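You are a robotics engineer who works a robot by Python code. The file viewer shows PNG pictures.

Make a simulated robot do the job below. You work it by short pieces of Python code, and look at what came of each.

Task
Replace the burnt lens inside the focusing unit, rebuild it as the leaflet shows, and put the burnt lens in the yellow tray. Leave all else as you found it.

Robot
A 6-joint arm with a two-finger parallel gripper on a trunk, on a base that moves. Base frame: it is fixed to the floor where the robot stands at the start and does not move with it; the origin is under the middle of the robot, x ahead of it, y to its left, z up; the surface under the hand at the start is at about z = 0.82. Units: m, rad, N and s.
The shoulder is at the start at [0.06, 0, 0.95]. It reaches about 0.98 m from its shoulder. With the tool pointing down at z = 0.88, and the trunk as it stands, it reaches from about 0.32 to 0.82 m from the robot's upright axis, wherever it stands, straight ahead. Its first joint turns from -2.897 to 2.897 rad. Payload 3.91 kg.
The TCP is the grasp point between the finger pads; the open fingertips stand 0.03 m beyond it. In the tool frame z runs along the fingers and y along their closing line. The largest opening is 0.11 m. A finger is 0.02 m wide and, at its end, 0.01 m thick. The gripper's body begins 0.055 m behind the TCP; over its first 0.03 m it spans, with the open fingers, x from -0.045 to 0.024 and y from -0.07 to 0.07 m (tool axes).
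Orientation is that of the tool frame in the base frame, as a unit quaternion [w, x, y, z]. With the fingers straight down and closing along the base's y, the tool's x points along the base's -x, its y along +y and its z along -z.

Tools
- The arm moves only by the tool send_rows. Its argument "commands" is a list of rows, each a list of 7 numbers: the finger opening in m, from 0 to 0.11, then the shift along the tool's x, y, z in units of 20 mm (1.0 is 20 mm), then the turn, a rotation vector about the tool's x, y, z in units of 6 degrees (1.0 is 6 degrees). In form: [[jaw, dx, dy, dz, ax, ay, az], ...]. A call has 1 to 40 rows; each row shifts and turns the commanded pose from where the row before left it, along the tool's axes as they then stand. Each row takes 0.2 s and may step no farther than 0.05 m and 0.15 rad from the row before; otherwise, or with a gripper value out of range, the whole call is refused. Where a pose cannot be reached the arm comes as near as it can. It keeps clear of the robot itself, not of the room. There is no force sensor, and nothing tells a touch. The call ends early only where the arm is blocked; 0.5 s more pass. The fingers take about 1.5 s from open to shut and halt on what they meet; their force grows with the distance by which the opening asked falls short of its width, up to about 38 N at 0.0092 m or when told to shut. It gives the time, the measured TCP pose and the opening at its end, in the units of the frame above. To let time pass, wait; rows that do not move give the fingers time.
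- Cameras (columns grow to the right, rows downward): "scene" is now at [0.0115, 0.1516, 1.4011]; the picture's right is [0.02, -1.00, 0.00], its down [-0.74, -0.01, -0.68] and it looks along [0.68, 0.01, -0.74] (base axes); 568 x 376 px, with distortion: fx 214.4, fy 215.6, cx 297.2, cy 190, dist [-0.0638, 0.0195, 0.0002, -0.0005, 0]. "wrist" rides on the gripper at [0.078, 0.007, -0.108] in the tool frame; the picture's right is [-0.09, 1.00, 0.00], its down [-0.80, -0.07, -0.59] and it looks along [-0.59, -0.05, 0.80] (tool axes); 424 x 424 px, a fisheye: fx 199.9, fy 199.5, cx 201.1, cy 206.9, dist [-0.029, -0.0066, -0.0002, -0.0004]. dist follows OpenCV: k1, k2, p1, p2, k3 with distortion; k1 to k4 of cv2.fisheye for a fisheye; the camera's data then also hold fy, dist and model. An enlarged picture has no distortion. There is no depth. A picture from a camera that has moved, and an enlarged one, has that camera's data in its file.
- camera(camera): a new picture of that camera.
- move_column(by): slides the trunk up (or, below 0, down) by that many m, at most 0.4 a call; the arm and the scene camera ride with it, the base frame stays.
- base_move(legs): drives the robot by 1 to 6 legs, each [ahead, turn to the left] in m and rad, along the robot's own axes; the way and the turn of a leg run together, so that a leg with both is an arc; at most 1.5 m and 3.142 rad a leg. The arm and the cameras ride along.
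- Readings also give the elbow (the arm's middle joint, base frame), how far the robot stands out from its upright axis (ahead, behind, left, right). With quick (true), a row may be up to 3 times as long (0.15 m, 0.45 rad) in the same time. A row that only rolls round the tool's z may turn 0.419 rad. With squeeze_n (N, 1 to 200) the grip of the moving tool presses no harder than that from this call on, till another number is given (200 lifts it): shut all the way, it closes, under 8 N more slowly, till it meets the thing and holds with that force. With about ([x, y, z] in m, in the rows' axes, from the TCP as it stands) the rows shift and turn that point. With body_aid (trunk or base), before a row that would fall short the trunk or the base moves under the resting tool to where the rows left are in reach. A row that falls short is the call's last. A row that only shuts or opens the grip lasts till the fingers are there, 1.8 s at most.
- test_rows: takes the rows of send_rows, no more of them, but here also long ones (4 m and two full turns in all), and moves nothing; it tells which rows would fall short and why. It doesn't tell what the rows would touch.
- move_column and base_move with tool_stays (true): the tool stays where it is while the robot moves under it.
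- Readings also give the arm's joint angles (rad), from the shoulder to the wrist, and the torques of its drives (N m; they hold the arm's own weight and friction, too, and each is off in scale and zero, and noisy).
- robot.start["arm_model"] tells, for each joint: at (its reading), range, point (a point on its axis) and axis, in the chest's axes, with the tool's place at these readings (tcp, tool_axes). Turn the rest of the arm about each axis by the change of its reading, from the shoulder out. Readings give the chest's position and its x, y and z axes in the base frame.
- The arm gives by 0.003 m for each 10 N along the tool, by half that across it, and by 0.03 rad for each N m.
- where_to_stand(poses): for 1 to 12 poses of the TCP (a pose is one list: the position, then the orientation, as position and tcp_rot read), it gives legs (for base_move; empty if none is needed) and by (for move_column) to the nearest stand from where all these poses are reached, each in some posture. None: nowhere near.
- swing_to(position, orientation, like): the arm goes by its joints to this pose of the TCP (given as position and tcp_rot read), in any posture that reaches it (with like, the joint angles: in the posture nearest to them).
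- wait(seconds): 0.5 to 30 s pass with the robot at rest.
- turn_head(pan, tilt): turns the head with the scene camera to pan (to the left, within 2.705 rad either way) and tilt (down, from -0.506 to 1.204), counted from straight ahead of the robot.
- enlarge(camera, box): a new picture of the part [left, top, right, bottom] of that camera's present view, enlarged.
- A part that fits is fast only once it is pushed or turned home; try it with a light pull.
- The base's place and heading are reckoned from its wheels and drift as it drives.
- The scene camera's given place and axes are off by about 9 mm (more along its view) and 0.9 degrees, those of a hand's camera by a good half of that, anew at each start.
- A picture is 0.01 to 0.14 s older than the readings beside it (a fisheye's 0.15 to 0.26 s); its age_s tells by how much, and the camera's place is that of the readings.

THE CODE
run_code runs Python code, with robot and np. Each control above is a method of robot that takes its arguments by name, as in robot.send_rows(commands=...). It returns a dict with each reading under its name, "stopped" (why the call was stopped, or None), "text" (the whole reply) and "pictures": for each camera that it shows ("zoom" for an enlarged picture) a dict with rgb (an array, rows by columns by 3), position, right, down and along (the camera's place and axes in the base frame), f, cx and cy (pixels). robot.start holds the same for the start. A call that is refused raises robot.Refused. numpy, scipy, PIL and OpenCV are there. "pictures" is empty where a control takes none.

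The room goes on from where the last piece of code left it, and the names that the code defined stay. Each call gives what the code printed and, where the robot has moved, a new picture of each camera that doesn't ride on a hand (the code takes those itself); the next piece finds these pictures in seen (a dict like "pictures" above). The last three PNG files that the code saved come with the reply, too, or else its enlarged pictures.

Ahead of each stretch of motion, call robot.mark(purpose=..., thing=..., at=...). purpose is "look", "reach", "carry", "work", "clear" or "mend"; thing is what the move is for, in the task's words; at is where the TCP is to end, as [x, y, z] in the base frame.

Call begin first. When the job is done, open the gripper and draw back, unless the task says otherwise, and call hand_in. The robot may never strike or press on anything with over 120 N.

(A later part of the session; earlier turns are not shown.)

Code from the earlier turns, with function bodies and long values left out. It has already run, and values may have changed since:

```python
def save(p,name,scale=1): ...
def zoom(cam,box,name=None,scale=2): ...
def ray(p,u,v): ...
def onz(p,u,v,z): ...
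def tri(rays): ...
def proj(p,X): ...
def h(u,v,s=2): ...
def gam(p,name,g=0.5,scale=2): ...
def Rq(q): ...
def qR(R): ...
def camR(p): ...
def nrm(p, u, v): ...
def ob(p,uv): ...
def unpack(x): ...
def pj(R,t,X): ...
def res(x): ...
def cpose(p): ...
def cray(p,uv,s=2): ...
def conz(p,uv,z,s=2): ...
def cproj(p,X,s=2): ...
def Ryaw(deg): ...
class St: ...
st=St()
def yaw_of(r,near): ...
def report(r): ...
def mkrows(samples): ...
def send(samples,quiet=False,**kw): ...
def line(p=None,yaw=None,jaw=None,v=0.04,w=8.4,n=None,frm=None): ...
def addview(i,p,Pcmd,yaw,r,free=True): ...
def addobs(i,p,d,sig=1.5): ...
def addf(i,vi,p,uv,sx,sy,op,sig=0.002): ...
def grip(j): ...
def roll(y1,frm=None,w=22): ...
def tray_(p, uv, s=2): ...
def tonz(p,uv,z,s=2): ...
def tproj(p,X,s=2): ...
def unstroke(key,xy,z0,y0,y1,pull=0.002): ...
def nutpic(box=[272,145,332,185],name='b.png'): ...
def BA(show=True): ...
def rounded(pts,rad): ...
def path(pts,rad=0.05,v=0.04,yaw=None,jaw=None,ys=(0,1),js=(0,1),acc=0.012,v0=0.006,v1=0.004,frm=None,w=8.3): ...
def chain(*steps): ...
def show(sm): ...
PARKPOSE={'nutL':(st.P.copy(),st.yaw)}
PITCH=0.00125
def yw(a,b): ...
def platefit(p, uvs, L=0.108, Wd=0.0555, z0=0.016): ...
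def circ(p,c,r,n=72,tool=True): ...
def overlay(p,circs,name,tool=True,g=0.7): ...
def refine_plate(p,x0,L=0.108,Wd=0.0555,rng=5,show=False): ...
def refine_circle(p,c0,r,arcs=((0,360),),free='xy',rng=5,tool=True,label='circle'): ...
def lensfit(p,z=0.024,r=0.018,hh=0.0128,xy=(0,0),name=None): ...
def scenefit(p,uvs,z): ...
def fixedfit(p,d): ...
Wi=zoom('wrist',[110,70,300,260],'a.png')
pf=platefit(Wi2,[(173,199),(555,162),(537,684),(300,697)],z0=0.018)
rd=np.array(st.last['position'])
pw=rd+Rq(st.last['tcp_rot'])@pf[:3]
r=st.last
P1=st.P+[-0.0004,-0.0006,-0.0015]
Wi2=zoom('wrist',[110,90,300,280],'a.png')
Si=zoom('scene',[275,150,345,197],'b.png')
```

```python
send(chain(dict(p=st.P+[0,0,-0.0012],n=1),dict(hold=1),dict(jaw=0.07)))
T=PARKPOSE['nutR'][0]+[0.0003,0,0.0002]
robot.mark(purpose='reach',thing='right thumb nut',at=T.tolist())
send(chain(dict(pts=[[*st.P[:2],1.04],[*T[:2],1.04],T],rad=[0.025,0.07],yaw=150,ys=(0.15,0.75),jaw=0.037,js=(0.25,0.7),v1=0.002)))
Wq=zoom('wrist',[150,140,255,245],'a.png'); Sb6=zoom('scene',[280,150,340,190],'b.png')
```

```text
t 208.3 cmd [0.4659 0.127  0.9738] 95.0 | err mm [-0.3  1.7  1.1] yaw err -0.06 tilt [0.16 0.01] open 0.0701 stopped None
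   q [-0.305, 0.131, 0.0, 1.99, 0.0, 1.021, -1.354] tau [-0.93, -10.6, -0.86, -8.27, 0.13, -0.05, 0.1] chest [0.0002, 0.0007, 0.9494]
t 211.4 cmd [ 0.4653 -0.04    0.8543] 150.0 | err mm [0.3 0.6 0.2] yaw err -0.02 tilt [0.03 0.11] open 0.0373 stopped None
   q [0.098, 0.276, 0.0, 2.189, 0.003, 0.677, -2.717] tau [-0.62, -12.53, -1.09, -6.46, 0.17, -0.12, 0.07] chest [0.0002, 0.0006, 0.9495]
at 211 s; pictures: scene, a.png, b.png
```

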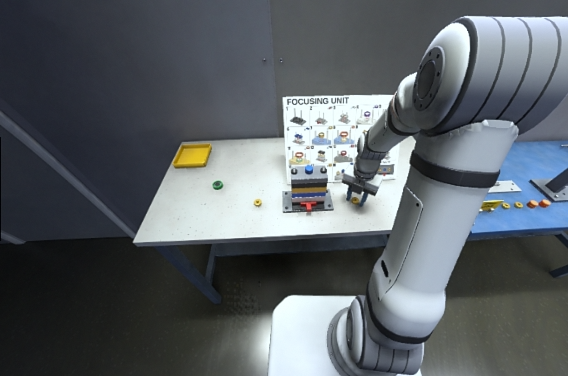

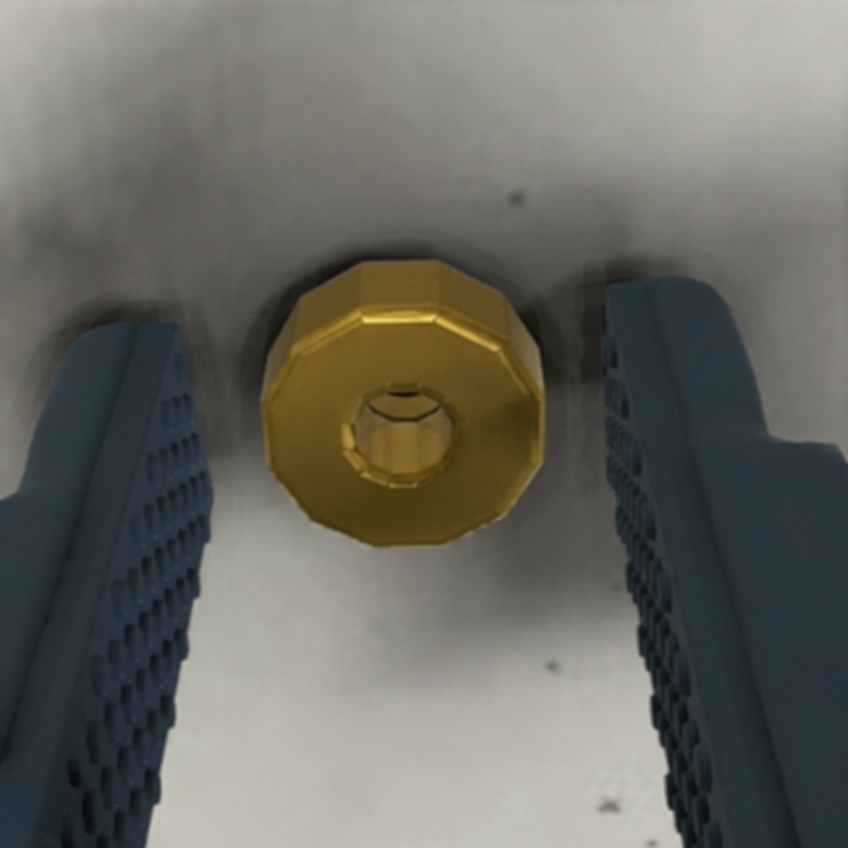

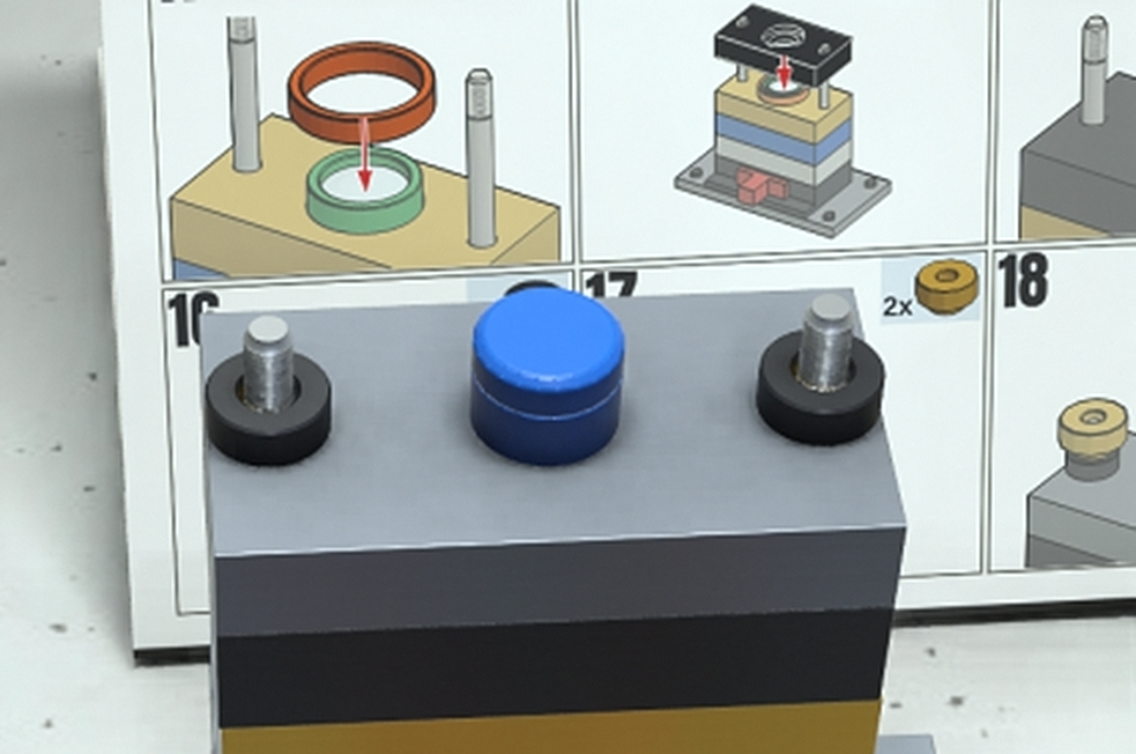

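```python
c=tonz(Wq,(403,436),0.0195); print(c)
d=Ryaw(st.yaw)@np.array([c[0]*0.9,c[1]*0.5,0])
r=send(chain(dict(p=st.P+d,n=1),dict(jaw=0.0),dict(hold=1)))
assert 0.022<r['opening']<0.026
H=np.array([0.4698,0.0823,1.0205])
robot.mark(purpose='carry',thing='right thumb nut',at=[0.4698,0.0823,1.007])
send(chain(dict(pts=[[*st.P[:2],1.045],[*H[:2],1.045],H],rad=[0.07,0.018],yaw=175,ys=(0.2,0.9),v1=0.002)))
Wq=zoom('wrist',[150,120,255,225],'a.png'); Wq2=zoom('wrist',[120,70,290,240],'c.png'); Sq=zoom('scene',[303,150,345,178],'b.png')
```

```text
[0.0019 0.0004 0.0195]
t 213.0 cmd [ 0.4667 -0.041   0.8543] 150.0 | err mm [-1.6  1.   1.6] yaw err -0.02 tilt [0.03 0.11] open 0.0242 stopped None
   q [0.099, 0.279, 0.0, 2.182, 0.003, 0.681, -2.719] tau [-1.66, -10.85, -0.93, -5.74, 0.0, -0.2, 0.06] chest [-0.0001, 0.0006, 0.9495]
t 215.8 cmd [0.4698 0.0823 1.0205] 175.0 | err mm [-0.3  0.1 -1.3] yaw err -0.16 tilt [-0.11  0.12] open 0.0242 stopped None
   q [-0.197, 0.073, 0.0, 1.932, 0.003, 1.14, -2.855] tau [-1.11, -10.35, -0.8, -8.88, 0.08, 0.02, 0.08] chest [0.0001, 0.0007, 0.9494]
at 216 s; pictures: scene, a.png, c.png, b.png
```

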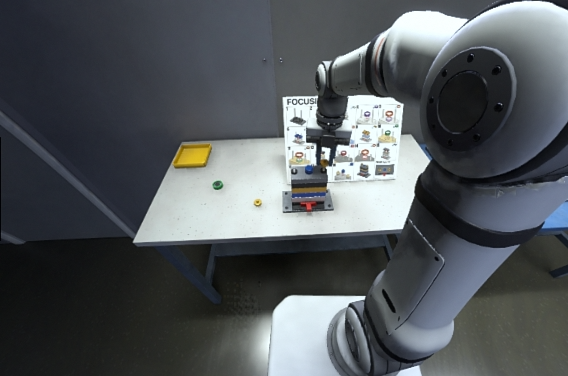

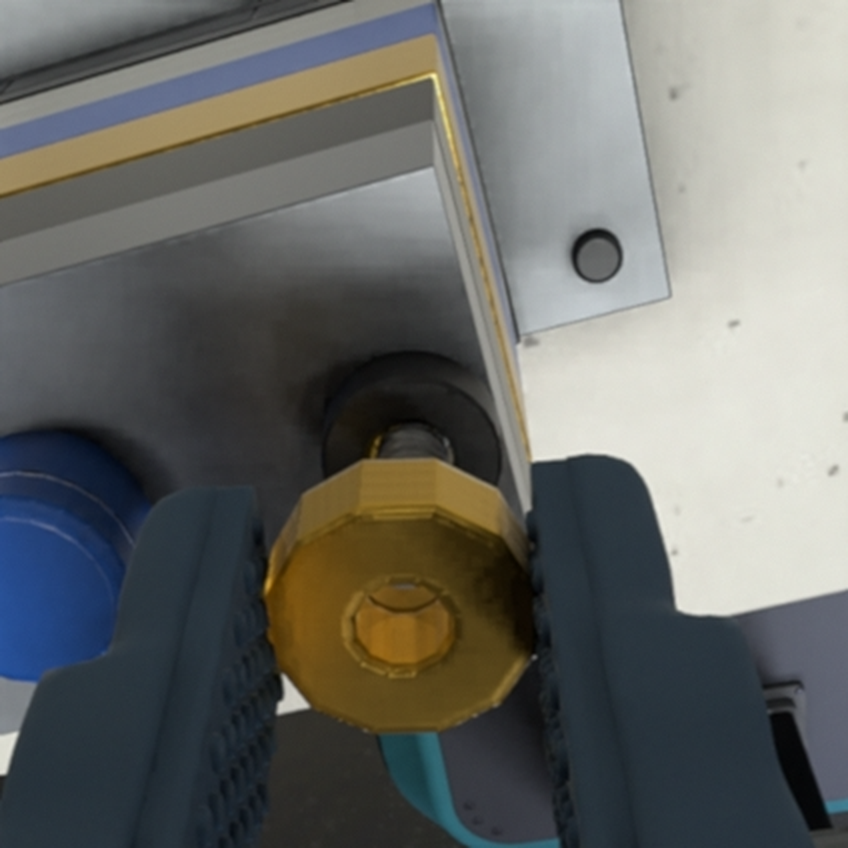

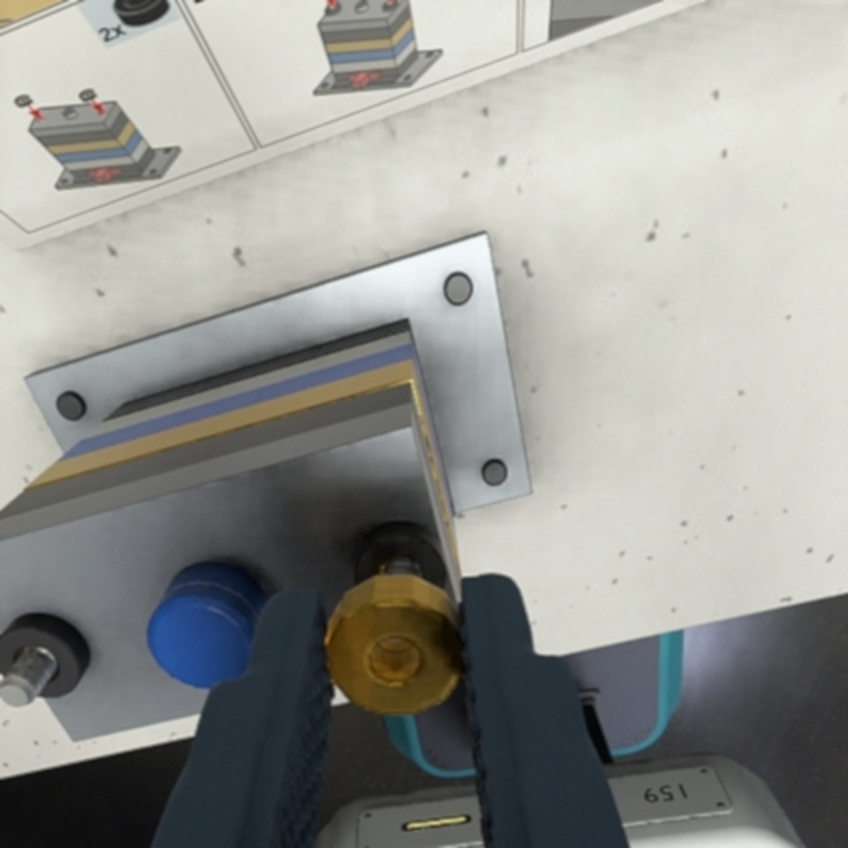

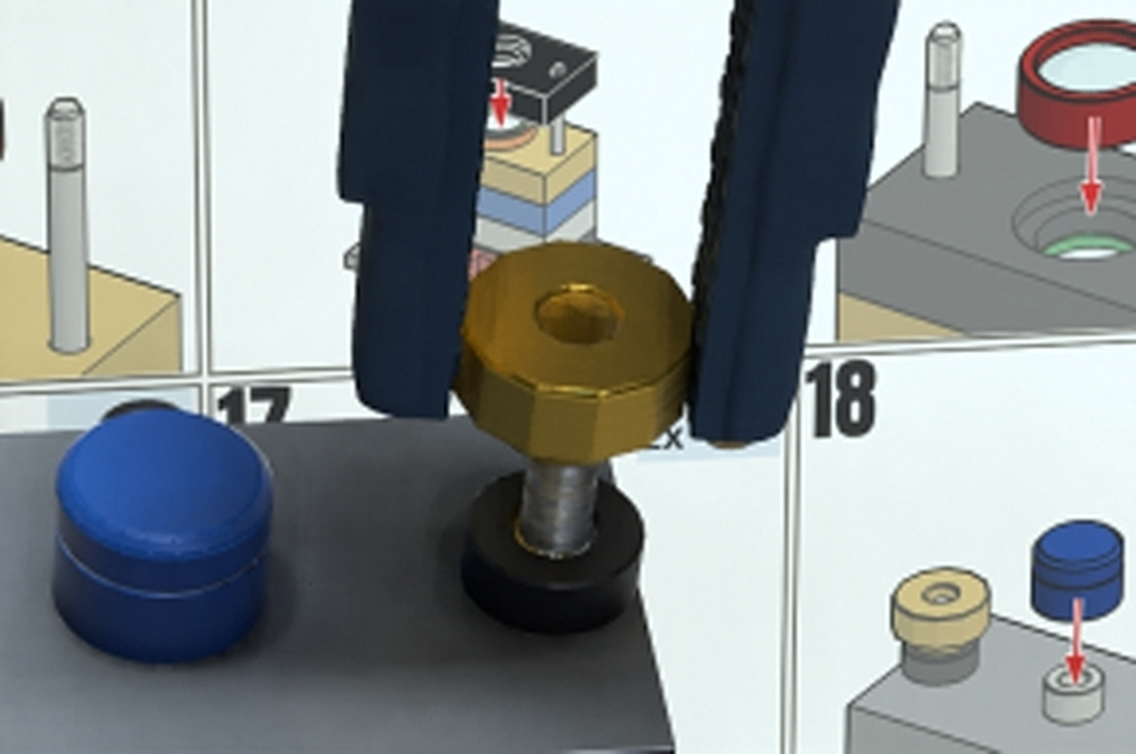

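```python
rd=np.array(st.last['position']); Rr=Rq(st.last['tcp_rot'])
x=fixedfit(Wq2,{'bBR':(488,232),'bFR':(532,493),'boltFR':(495,473),'bBL':(25,378),'boltBL':(71,406)})
for z in (0.0190,0.020):
    c=tonz(Wq,(401,626),z); print('nut tool',c,'world',rd+Rr@c, 'scene',conz(Sq,(579,314),rd[2]-z))
zs=rd[2]-0.967
sp=refine_circle(Wq,[0,0,zs+0.008],0.010,arcs=((-60,60),),free='xy',rng=8,label='spacer bottom')
print('rod at spacer top, tool',tonz(Wq,(415,457),zs),'rod tip L in tool',tonz(Wq2,(14,691),rd[2]-0.9805), Rr.T@(np.array([0.4625,0.1698,0.9805])-rd))
print('rod R in tool by reading',Rr.T@(np.array([0.4701,0.082,0.9805])-rd))
print('spacer R scene',conz(Sb6,(822,370),0.967),'rod R',conz(Sb6,(829,306),0.9805))
```

```text
pose corr mm/mrad [1.29 0.52 0.08 6.44] [ 0.6 -0.8 -0.9 -1.2  0.2  1.3  0.1 -0.3 -0.2  1.2  0.2  1.3]
nut tool [-0.0003 -0.      0.019 ] world [0.4692 0.0825 1.0002] scene [0.4672 0.0826 1.0002]
nut tool [-0.0009 -0.0001  0.02  ] world [0.4686 0.0826 0.9992] scene [0.4684 0.0824 0.9992]
spacer bottom [-0.38  0.8  60.2  10.  ] med res 0.3
rod at spacer top, tool [0.0004 0.0013 0.0522] rod tip L in tool [-0.0131 -0.0849  0.0387] [-0.0147 -0.0863  0.0389]
rod R in tool by reading [0.0007 0.0004 0.0387]
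spacer R scene [0.47   0.0818 0.967 ] rod R [0.47   0.082  0.9805]
at 216 s; pictures: none, as the robot has not moved
```

```python
P1=st.P+[0.0013,-0.0006,-0.001]
send(chain(dict(p=P1,n=2),dict(p=[*P1[:2],1.0065],n=7),dict(hold=1)))
Wq=zoom('wrist',[150,140,255,245],'a.png'); Sq=zoom('scene',[290,145,350,185],'b.png')
```

```text
t 217.9 cmd [0.4711 0.0817 1.0065] 175.0 | err mm [-0.1  0.3  2. ] yaw err -0.16 tilt [0.01 0.11] open 0.0242 stopped None
   q [-0.197, 0.086, 0.0, 1.95, 0.002, 1.107, -2.857] tau [-2.11, -10.21, -1.07, -6.68, 0.22, 0.44, 0.15] chest [0.0002, 0.0006, 0.9495]
at 218 s; pictures: scene, a.png, b.png
```

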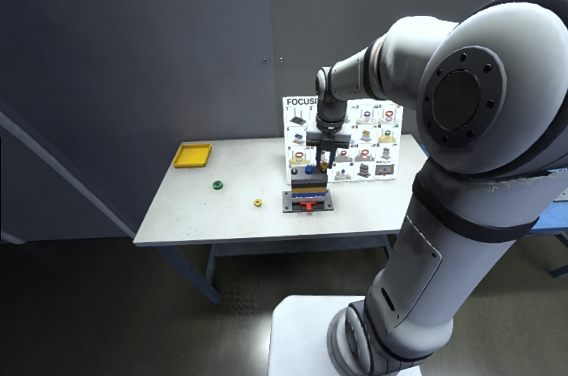

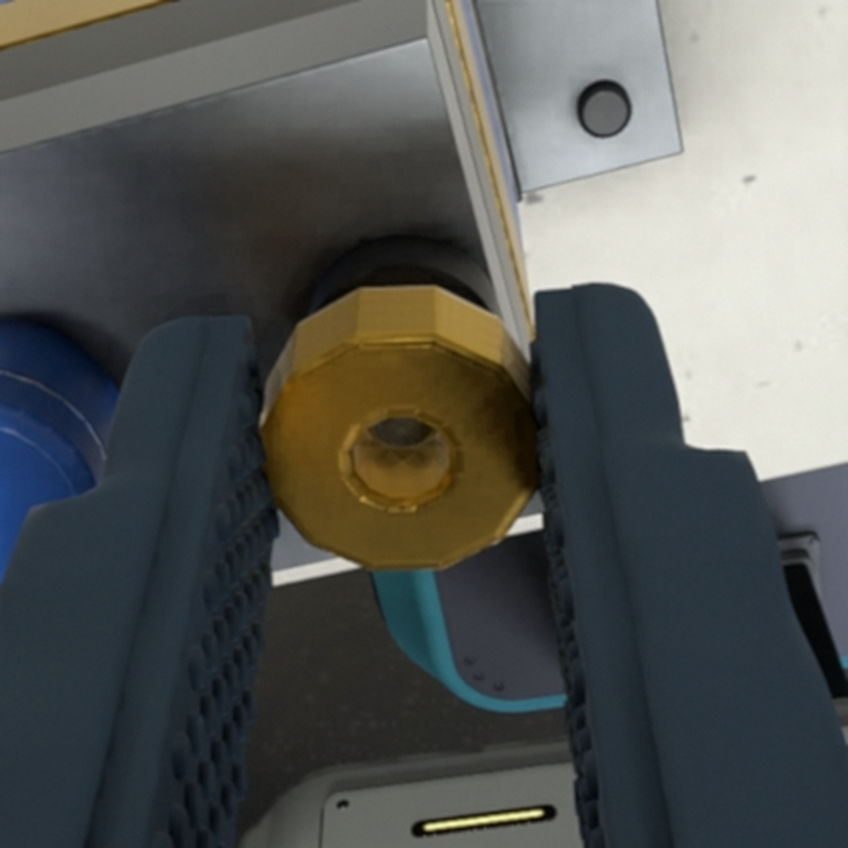

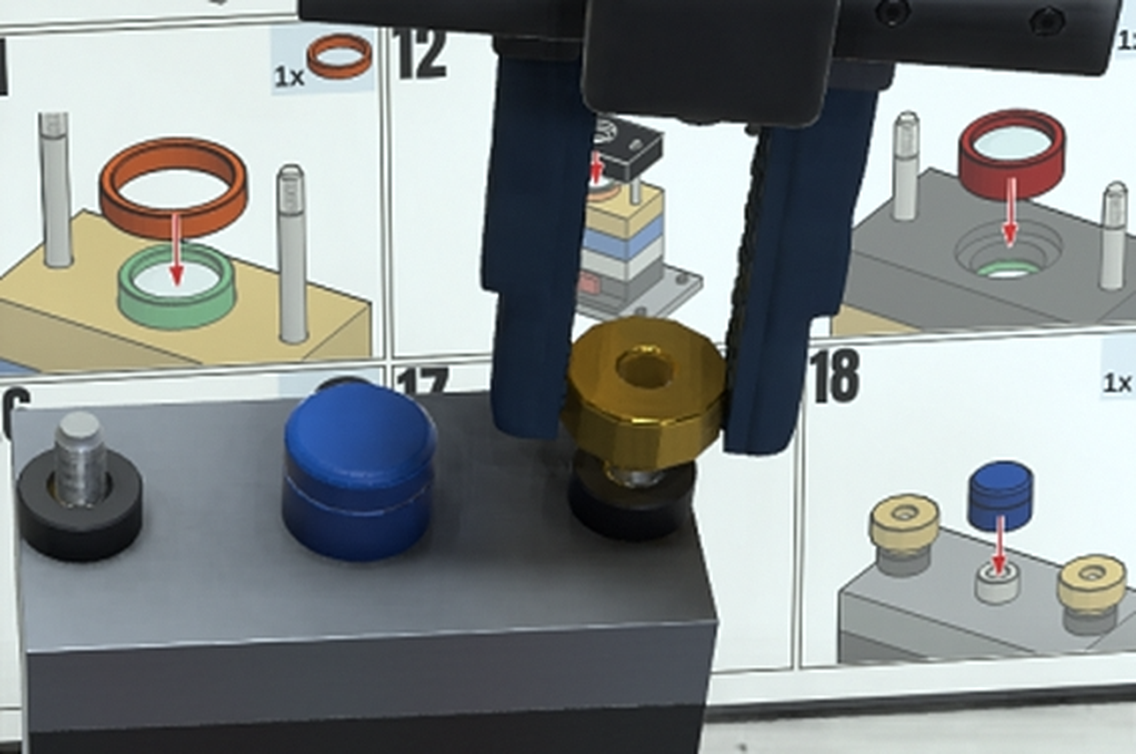

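```python
XYR=np.array([0.4702,0.0821])
robot.mark(purpose='work',thing='right thumb nut',at=[0.4702,0.0821,1.003])
send(chain(dict(p=[*XYR,1.0062],n=1),dict(yaw=-155,w=20)))
Wq=zoom('wrist',[150,140,255,245],'c.png')
send(chain(dict(p=[*XYR,1.0092],n=2),dict(hold=1)))
Wq=zoom('wrist',[150,140,255,245],'a.png'); Sq=zoom('scene',[290,145,350,185],'b.png')
```

```text
t 222.3 cmd [0.4702 0.0821 1.0062] -155.0 | err mm [0.6 0.7 0.4] yaw err -0.04 tilt [-0.02  0.11] open 0.0232 stopped None
   q [-0.197, 0.084, 0.0, 1.955, 0.002, 1.105, 2.904] tau [-2.24, -10.49, -1.06, -8.13, 0.09, -0.19, 0.13] chest [0.0, 0.0006, 0.9495]
t 222.9 cmd [0.4702 0.0821 1.0092] -155.0 | err mm [ 0.6  0.7 -2.6] yaw err 0.07 tilt [-0.02  0.11] open 0.0232 stopped None
   q [-0.197, 0.08, 0.0, 1.957, 0.002, 1.103, 2.902] tau [-2.28, -12.2, -1.16, -10.71, 0.19, 0.71, 0.12] chest [-0.0004, -0.0, 0.9493]
at 223 s; pictures: scene, c.png, a.png, b.png
```

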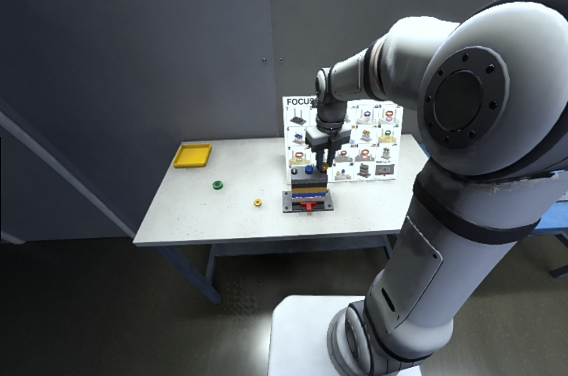

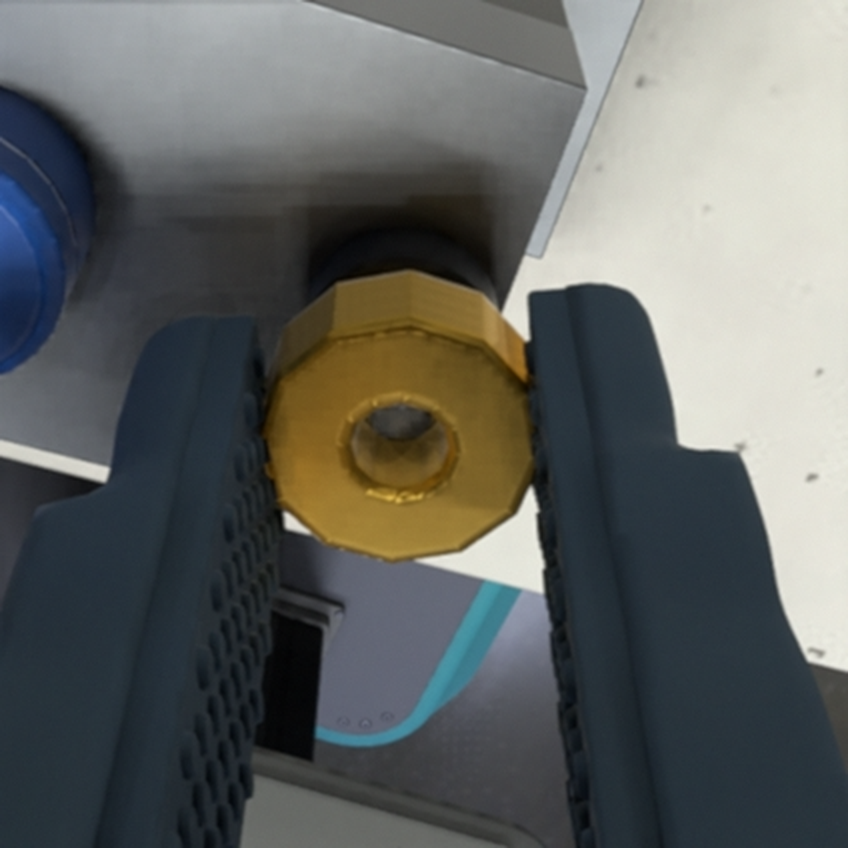

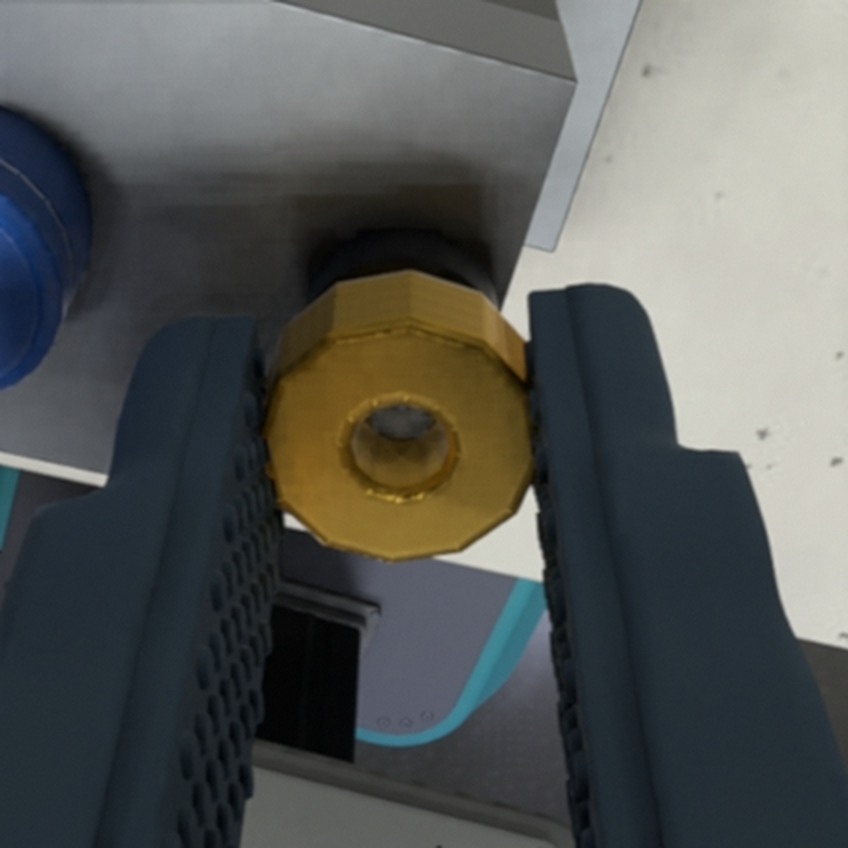

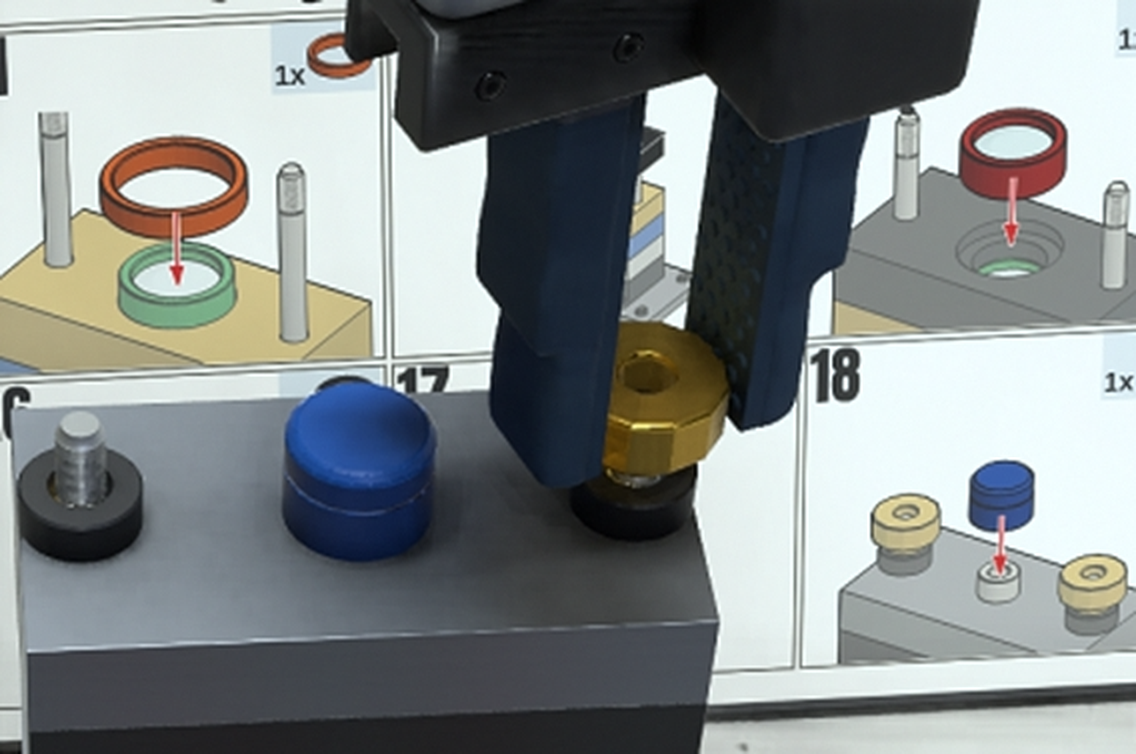

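```python
def instroke(xy,zc,y0,y1,w=23.5):
    ze=zc-PITCH*(y0-y1)/360*0.7
    return send(chain(dict(p=[*xy,zc],n=1),dict(jaw=0.033),dict(yaw=y0,w=23.5),dict(jaw=0.0),dict(p=[*xy,ze],n=1),dict(yaw=y1,w=w)))
for k,zc in enumerate((1.0058,1.0047,1.0035)):
    r=instroke(XYR,zc,175,-155)
    if abs(r['joint torques'][6]-0.1)>0.2: break
Wq=zoom('wrist',[150,140,255,245],'a.png'); Sq=zoom('scene',[290,145,350,185],'b.png')
```

```text
t 232.4 cmd [0.4702 0.0821 1.005 ] -155.0 | err mm [ 0.1 -1.  -0.3] yaw err -0.04 tilt [ 0.02 -0.11] open 0.0247 stopped None
   q [-0.201, 0.084, 0.0, 1.96, -0.005, 1.096, 2.908] tau [-1.49, -12.37, -0.95, -11.13, 0.11, -0.15, 0.01] chest [-0.0009, -0.0, 0.9494]
t 241.3 cmd [0.4702 0.0821 1.0039] -155.0 | err mm [-0.6 -0.1  0.9] yaw err 0.07 tilt [-0.02  0.11] open 0.0241 stopped None
   q [-0.197, 0.084, 0.0, 1.96, 0.002, 1.098, 2.901] tau [-1.87, -9.94, -1.18, -8.38, -0.08, -0.09, 0.04] chest [0.0007, -0.0001, 0.9502]
t 250.6 cmd [0.4702 0.0821 1.0027] -155.0 | err mm [ 0.6 -0.2  1.4] yaw err -0.04 tilt [ 0.02 -0.11] open 0.0234 stopped None
   q [-0.199, 0.087, 0.0, 1.962, -0.003, 1.093, 2.906] tau [-1.9, -11.41, -1.09, -9.75, 0.03, -0.35, 0.12] chest [0.0008, -0.0001, 0.9501]
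at 251 s; pictures: scene, a.png, b.png
```

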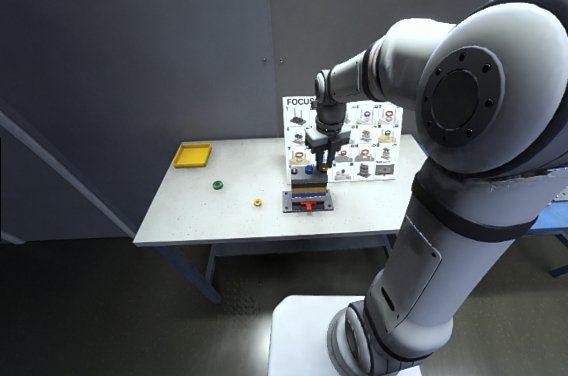

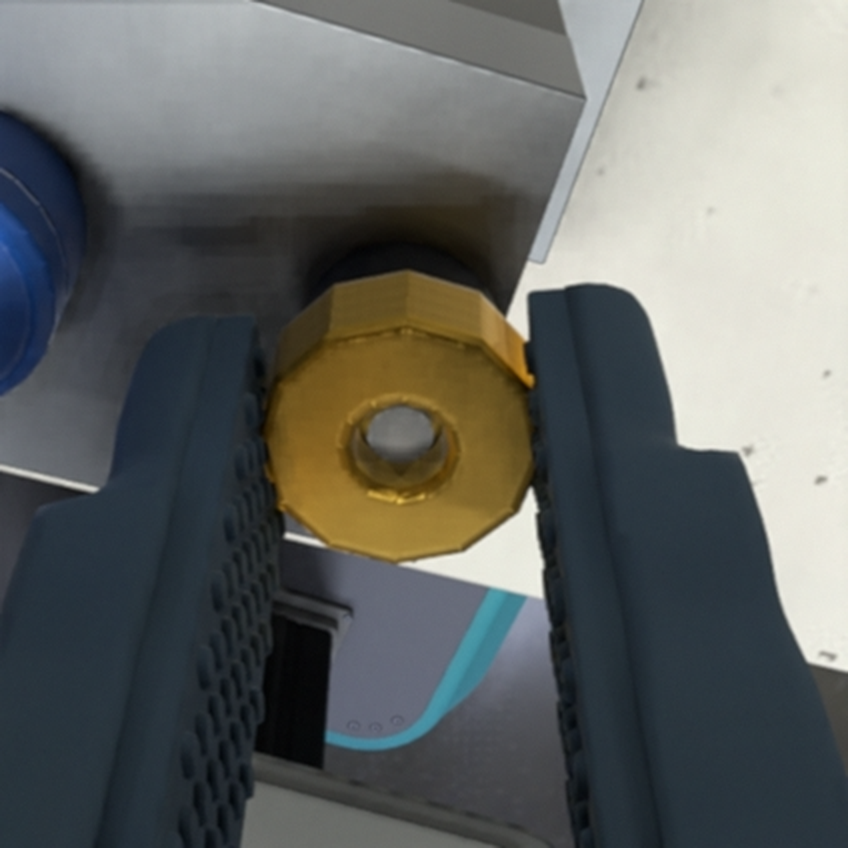

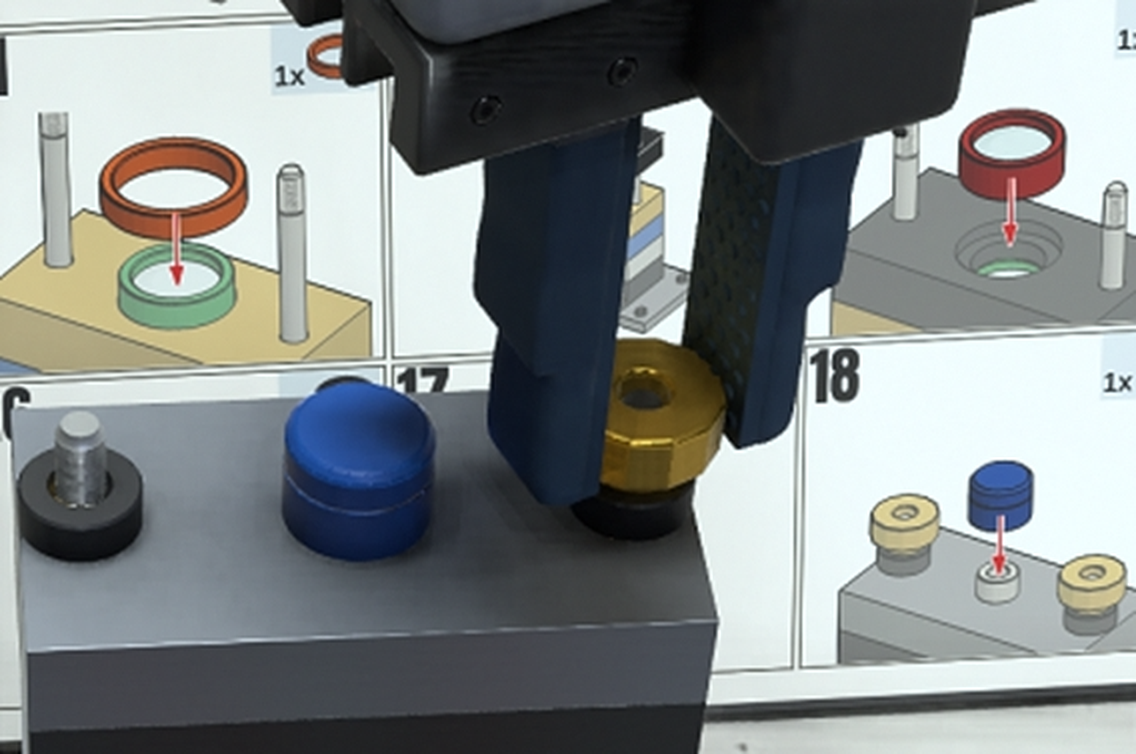

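```python
r=send(chain(dict(p=[*XYR,1.0022],n=1),dict(jaw=0.033),dict(yaw=175,w=23.5),dict(jaw=0.0),dict(yaw=85,w=20)))
while r['joint torques'][6]<0.3 and st.yaw>-60:
    r=send(chain(dict(yaw=st.yaw-24,n=2)))
Wq=zoom('wrist',[150,140,255,245],'a.png'); Sq=zoom('scene',[290,145,350,185],'b.png')
```

```text
t 257.3 cmd [0.4702 0.0821 1.0022] 85.0 | err mm [ 0.5 -0.3  2. ] yaw err -0.11 tilt [-0.08 -0.08] open 0.0245 stopped None
   q [-0.197, 0.087, 0.0, 1.962, 0.0, 1.094, -1.283] tau [-1.38, -11.24, -0.98, -9.17, 0.23, -0.36, 0.04] chest [0.0008, 0.0, 0.9501]
t 258.0 cmd [0.4702 0.0821 1.0022] 61.0 | err mm [ 0.5 -0.3  2. ] yaw err -0.07 tilt [-0.06  0.1 ] open 0.0245 stopped None
   q [-0.197, 0.086, 0.0, 1.962, 0.002, 1.094, -0.867] tau [-1.26, -11.0, -1.17, -9.83, 0.23, -0.27, 0.12] chest [0.0008, -0.0001, 0.9501]
t 259.2 cmd [0.4702 0.0821 1.0022] 37.0 | err mm [ 0.7 -0.2  1.9] yaw err -0.06 tilt [ 0.04 -0.11] open 0.0243 stopped None
   q [-0.197, 0.087, 0.0, 1.962, 0.002, 1.093, -0.447] tau [-0.8, -10.08, -1.08, -8.37, 0.32, 0.01, 0.12] chest [0.0008, 0.0, 0.9502]
t 260.0 cmd [0.4702 0.0821 1.0022] 13.0 | err mm [ 0.7 -0.3  1.6] yaw err 0.44 tilt [-0.01  0.11] open 0.0233 stopped None
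   q [-0.199, 0.087, 0.0, 1.963, 0.0, 1.091, -0.038] tau [-1.78, -9.3, -0.98, -7.3, 0.28, -0.07, 0.32] chest [0.0006, -0.0001, 0.9502]
at 260 s; pictures: scene, a.png, b.png
```

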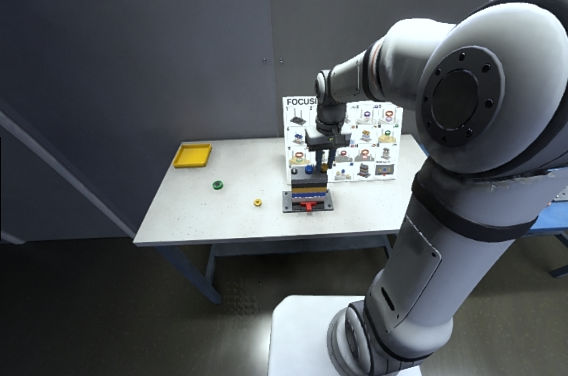

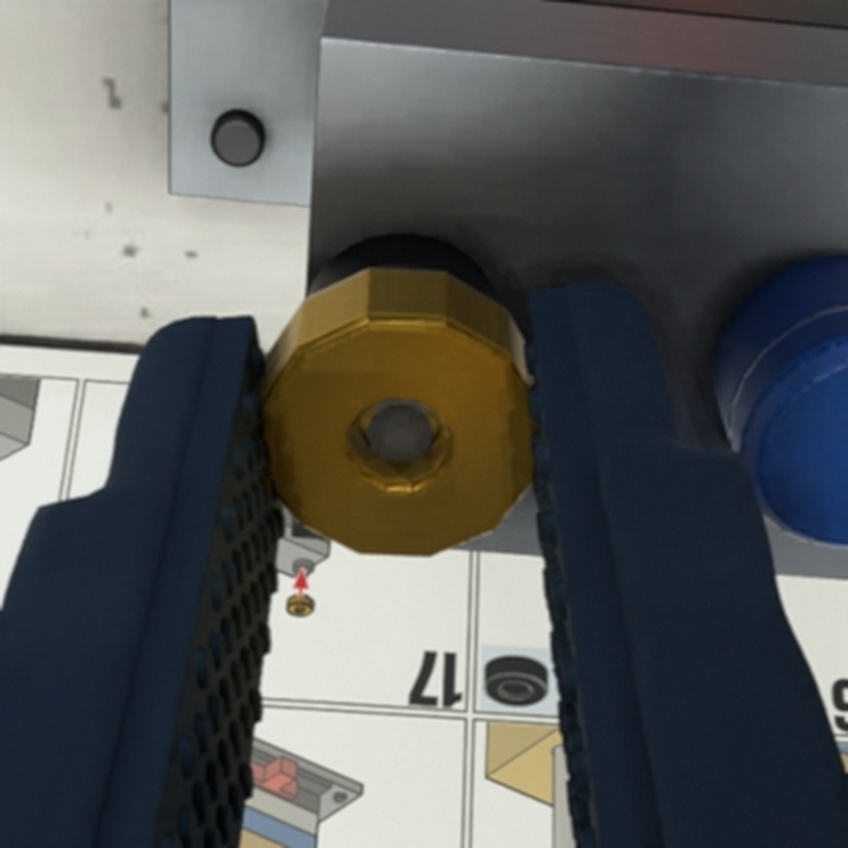

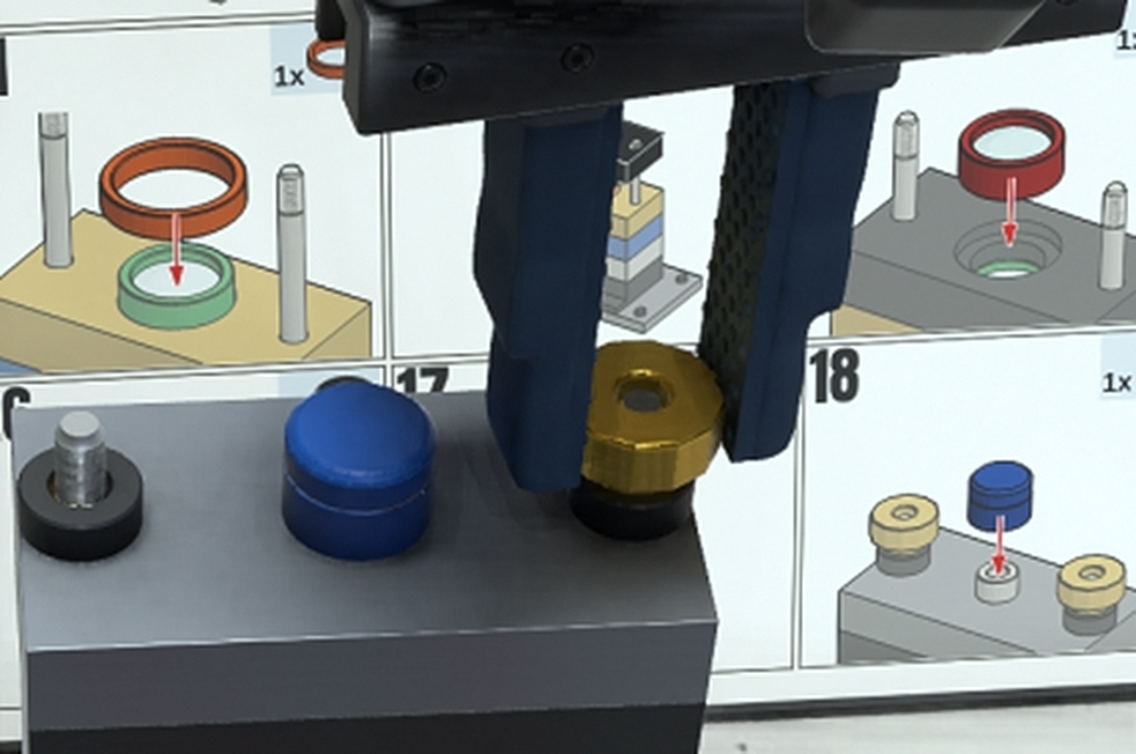

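```python
Wa=Wq
r=send(chain(dict(yaw=st.yaw-12,n=2)))
Wq=zoom('wrist',[150,140,255,245],'a.png'); Sq=zoom('scene',[312,160,336,176],'b.png')
```

```text
t 260.8 cmd [0.4702 0.0821 1.0022] 1.0 | err mm [ 0.6 -0.3  1.5] yaw err 0.6 tilt [0.34 0.  ] open 0.0232 stopped None
   q [-0.199, 0.084, 0.0, 1.965, -0.002, 1.087, 0.173] tau [-1.45, -9.87, -0.92, -6.39, 0.53, 0.6, 0.34] chest [0.0009, -0.0001, 0.9502]
at 261 s; pictures: scene, a.png, b.png
```

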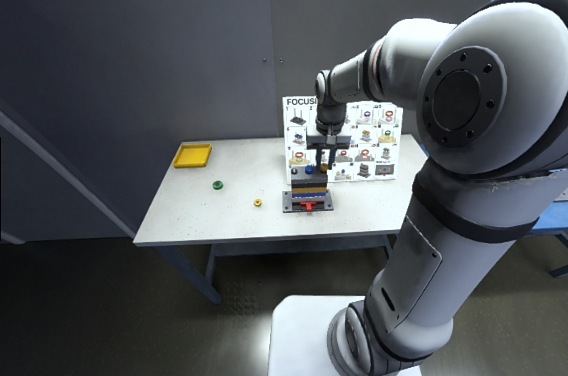

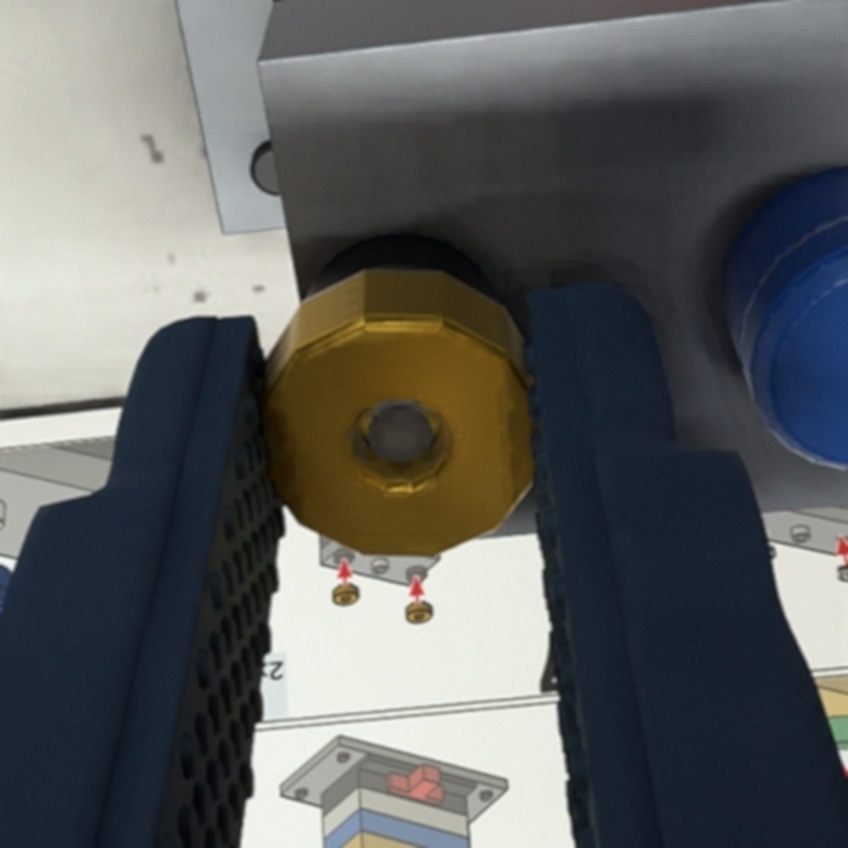

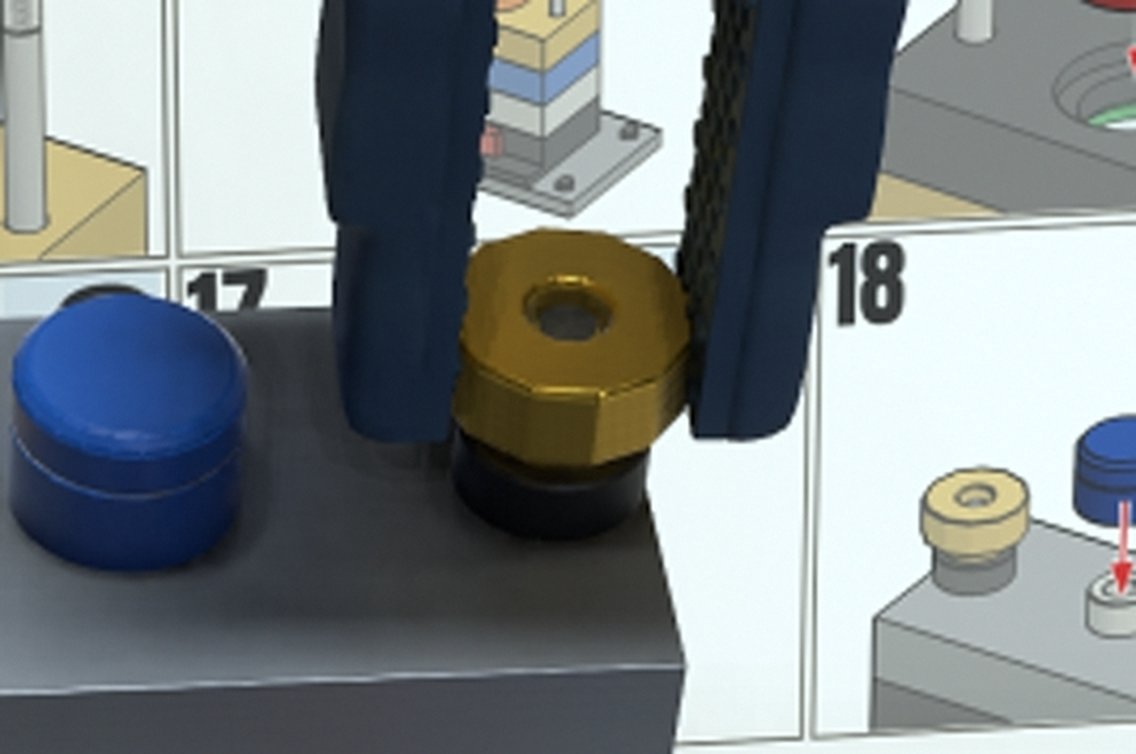

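```python
r=send(chain(dict(yaw=st.yaw-15,n=2)))
Wq=zoom('wrist',[150,140,255,245],'a.png'); Sq=zoom('scene',[312,160,336,176],'b.png')
```

```text
t 261.5 cmd [0.4702 0.0821 1.0022] -14.0 | err mm [ 0.7 -0.3  1.5] yaw err 1.14 tilt [-0.03 -0.23] open 0.0233 stopped None
   q [-0.199, 0.087, 0.0, 1.962, -0.002, 1.093, 0.424] tau [-0.92, -10.01, -0.63, -7.88, 0.52, -0.12, 0.52] chest [0.0008, -0.0001, 0.9501]
at 261 s; pictures: scene, a.png, b.png
```

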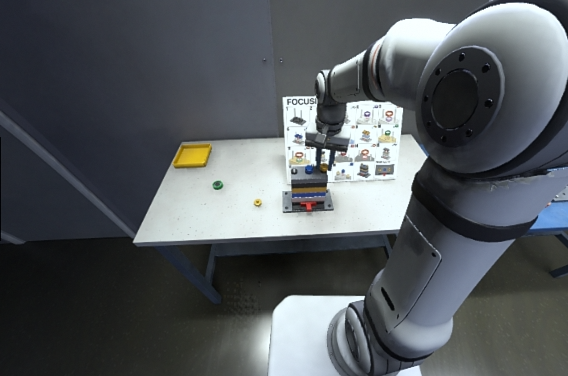

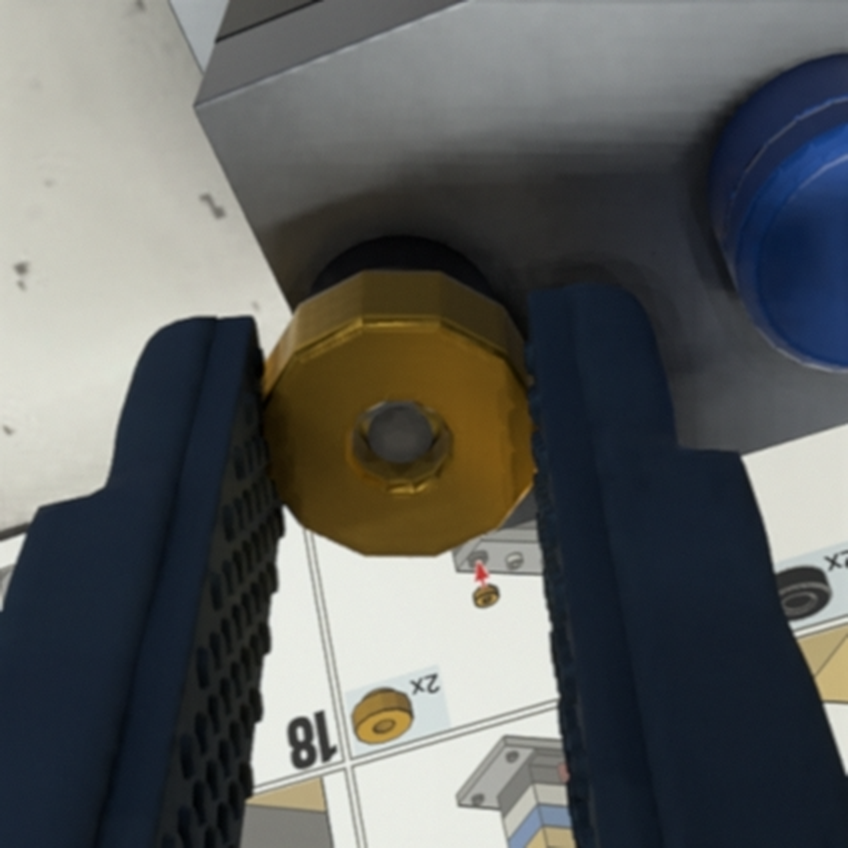

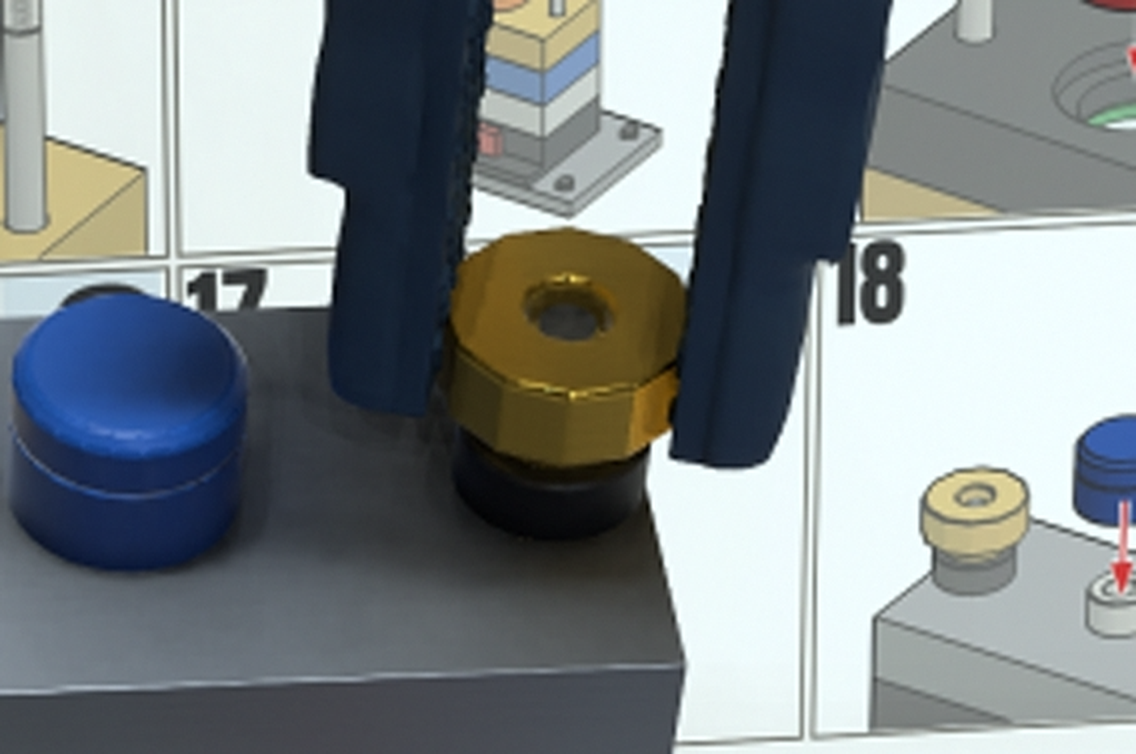

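```python
r=send(chain(dict(yaw=st.yaw-15,n=2)))
Wq=zoom('wrist',[150,140,255,245],'a.png'); Sq=zoom('scene',[312,160,336,176],'b.png')
```

```text
t 262.2 cmd [0.4702 0.0821 1.0022] -29.0 | err mm [ 0.7 -0.4  1.5] yaw err 0.87 tilt [-0.14 -0.08] open 0.024 stopped None
   q [-0.199, 0.087, 0.0, 1.962, -0.002, 1.093, 0.691] tau [-0.77, -9.55, -1.0, -8.41, 0.66, -0.08, 0.41] chest [0.0007, -0.0001, 0.9501]
at 262 s; pictures: scene, a.png, b.png
```

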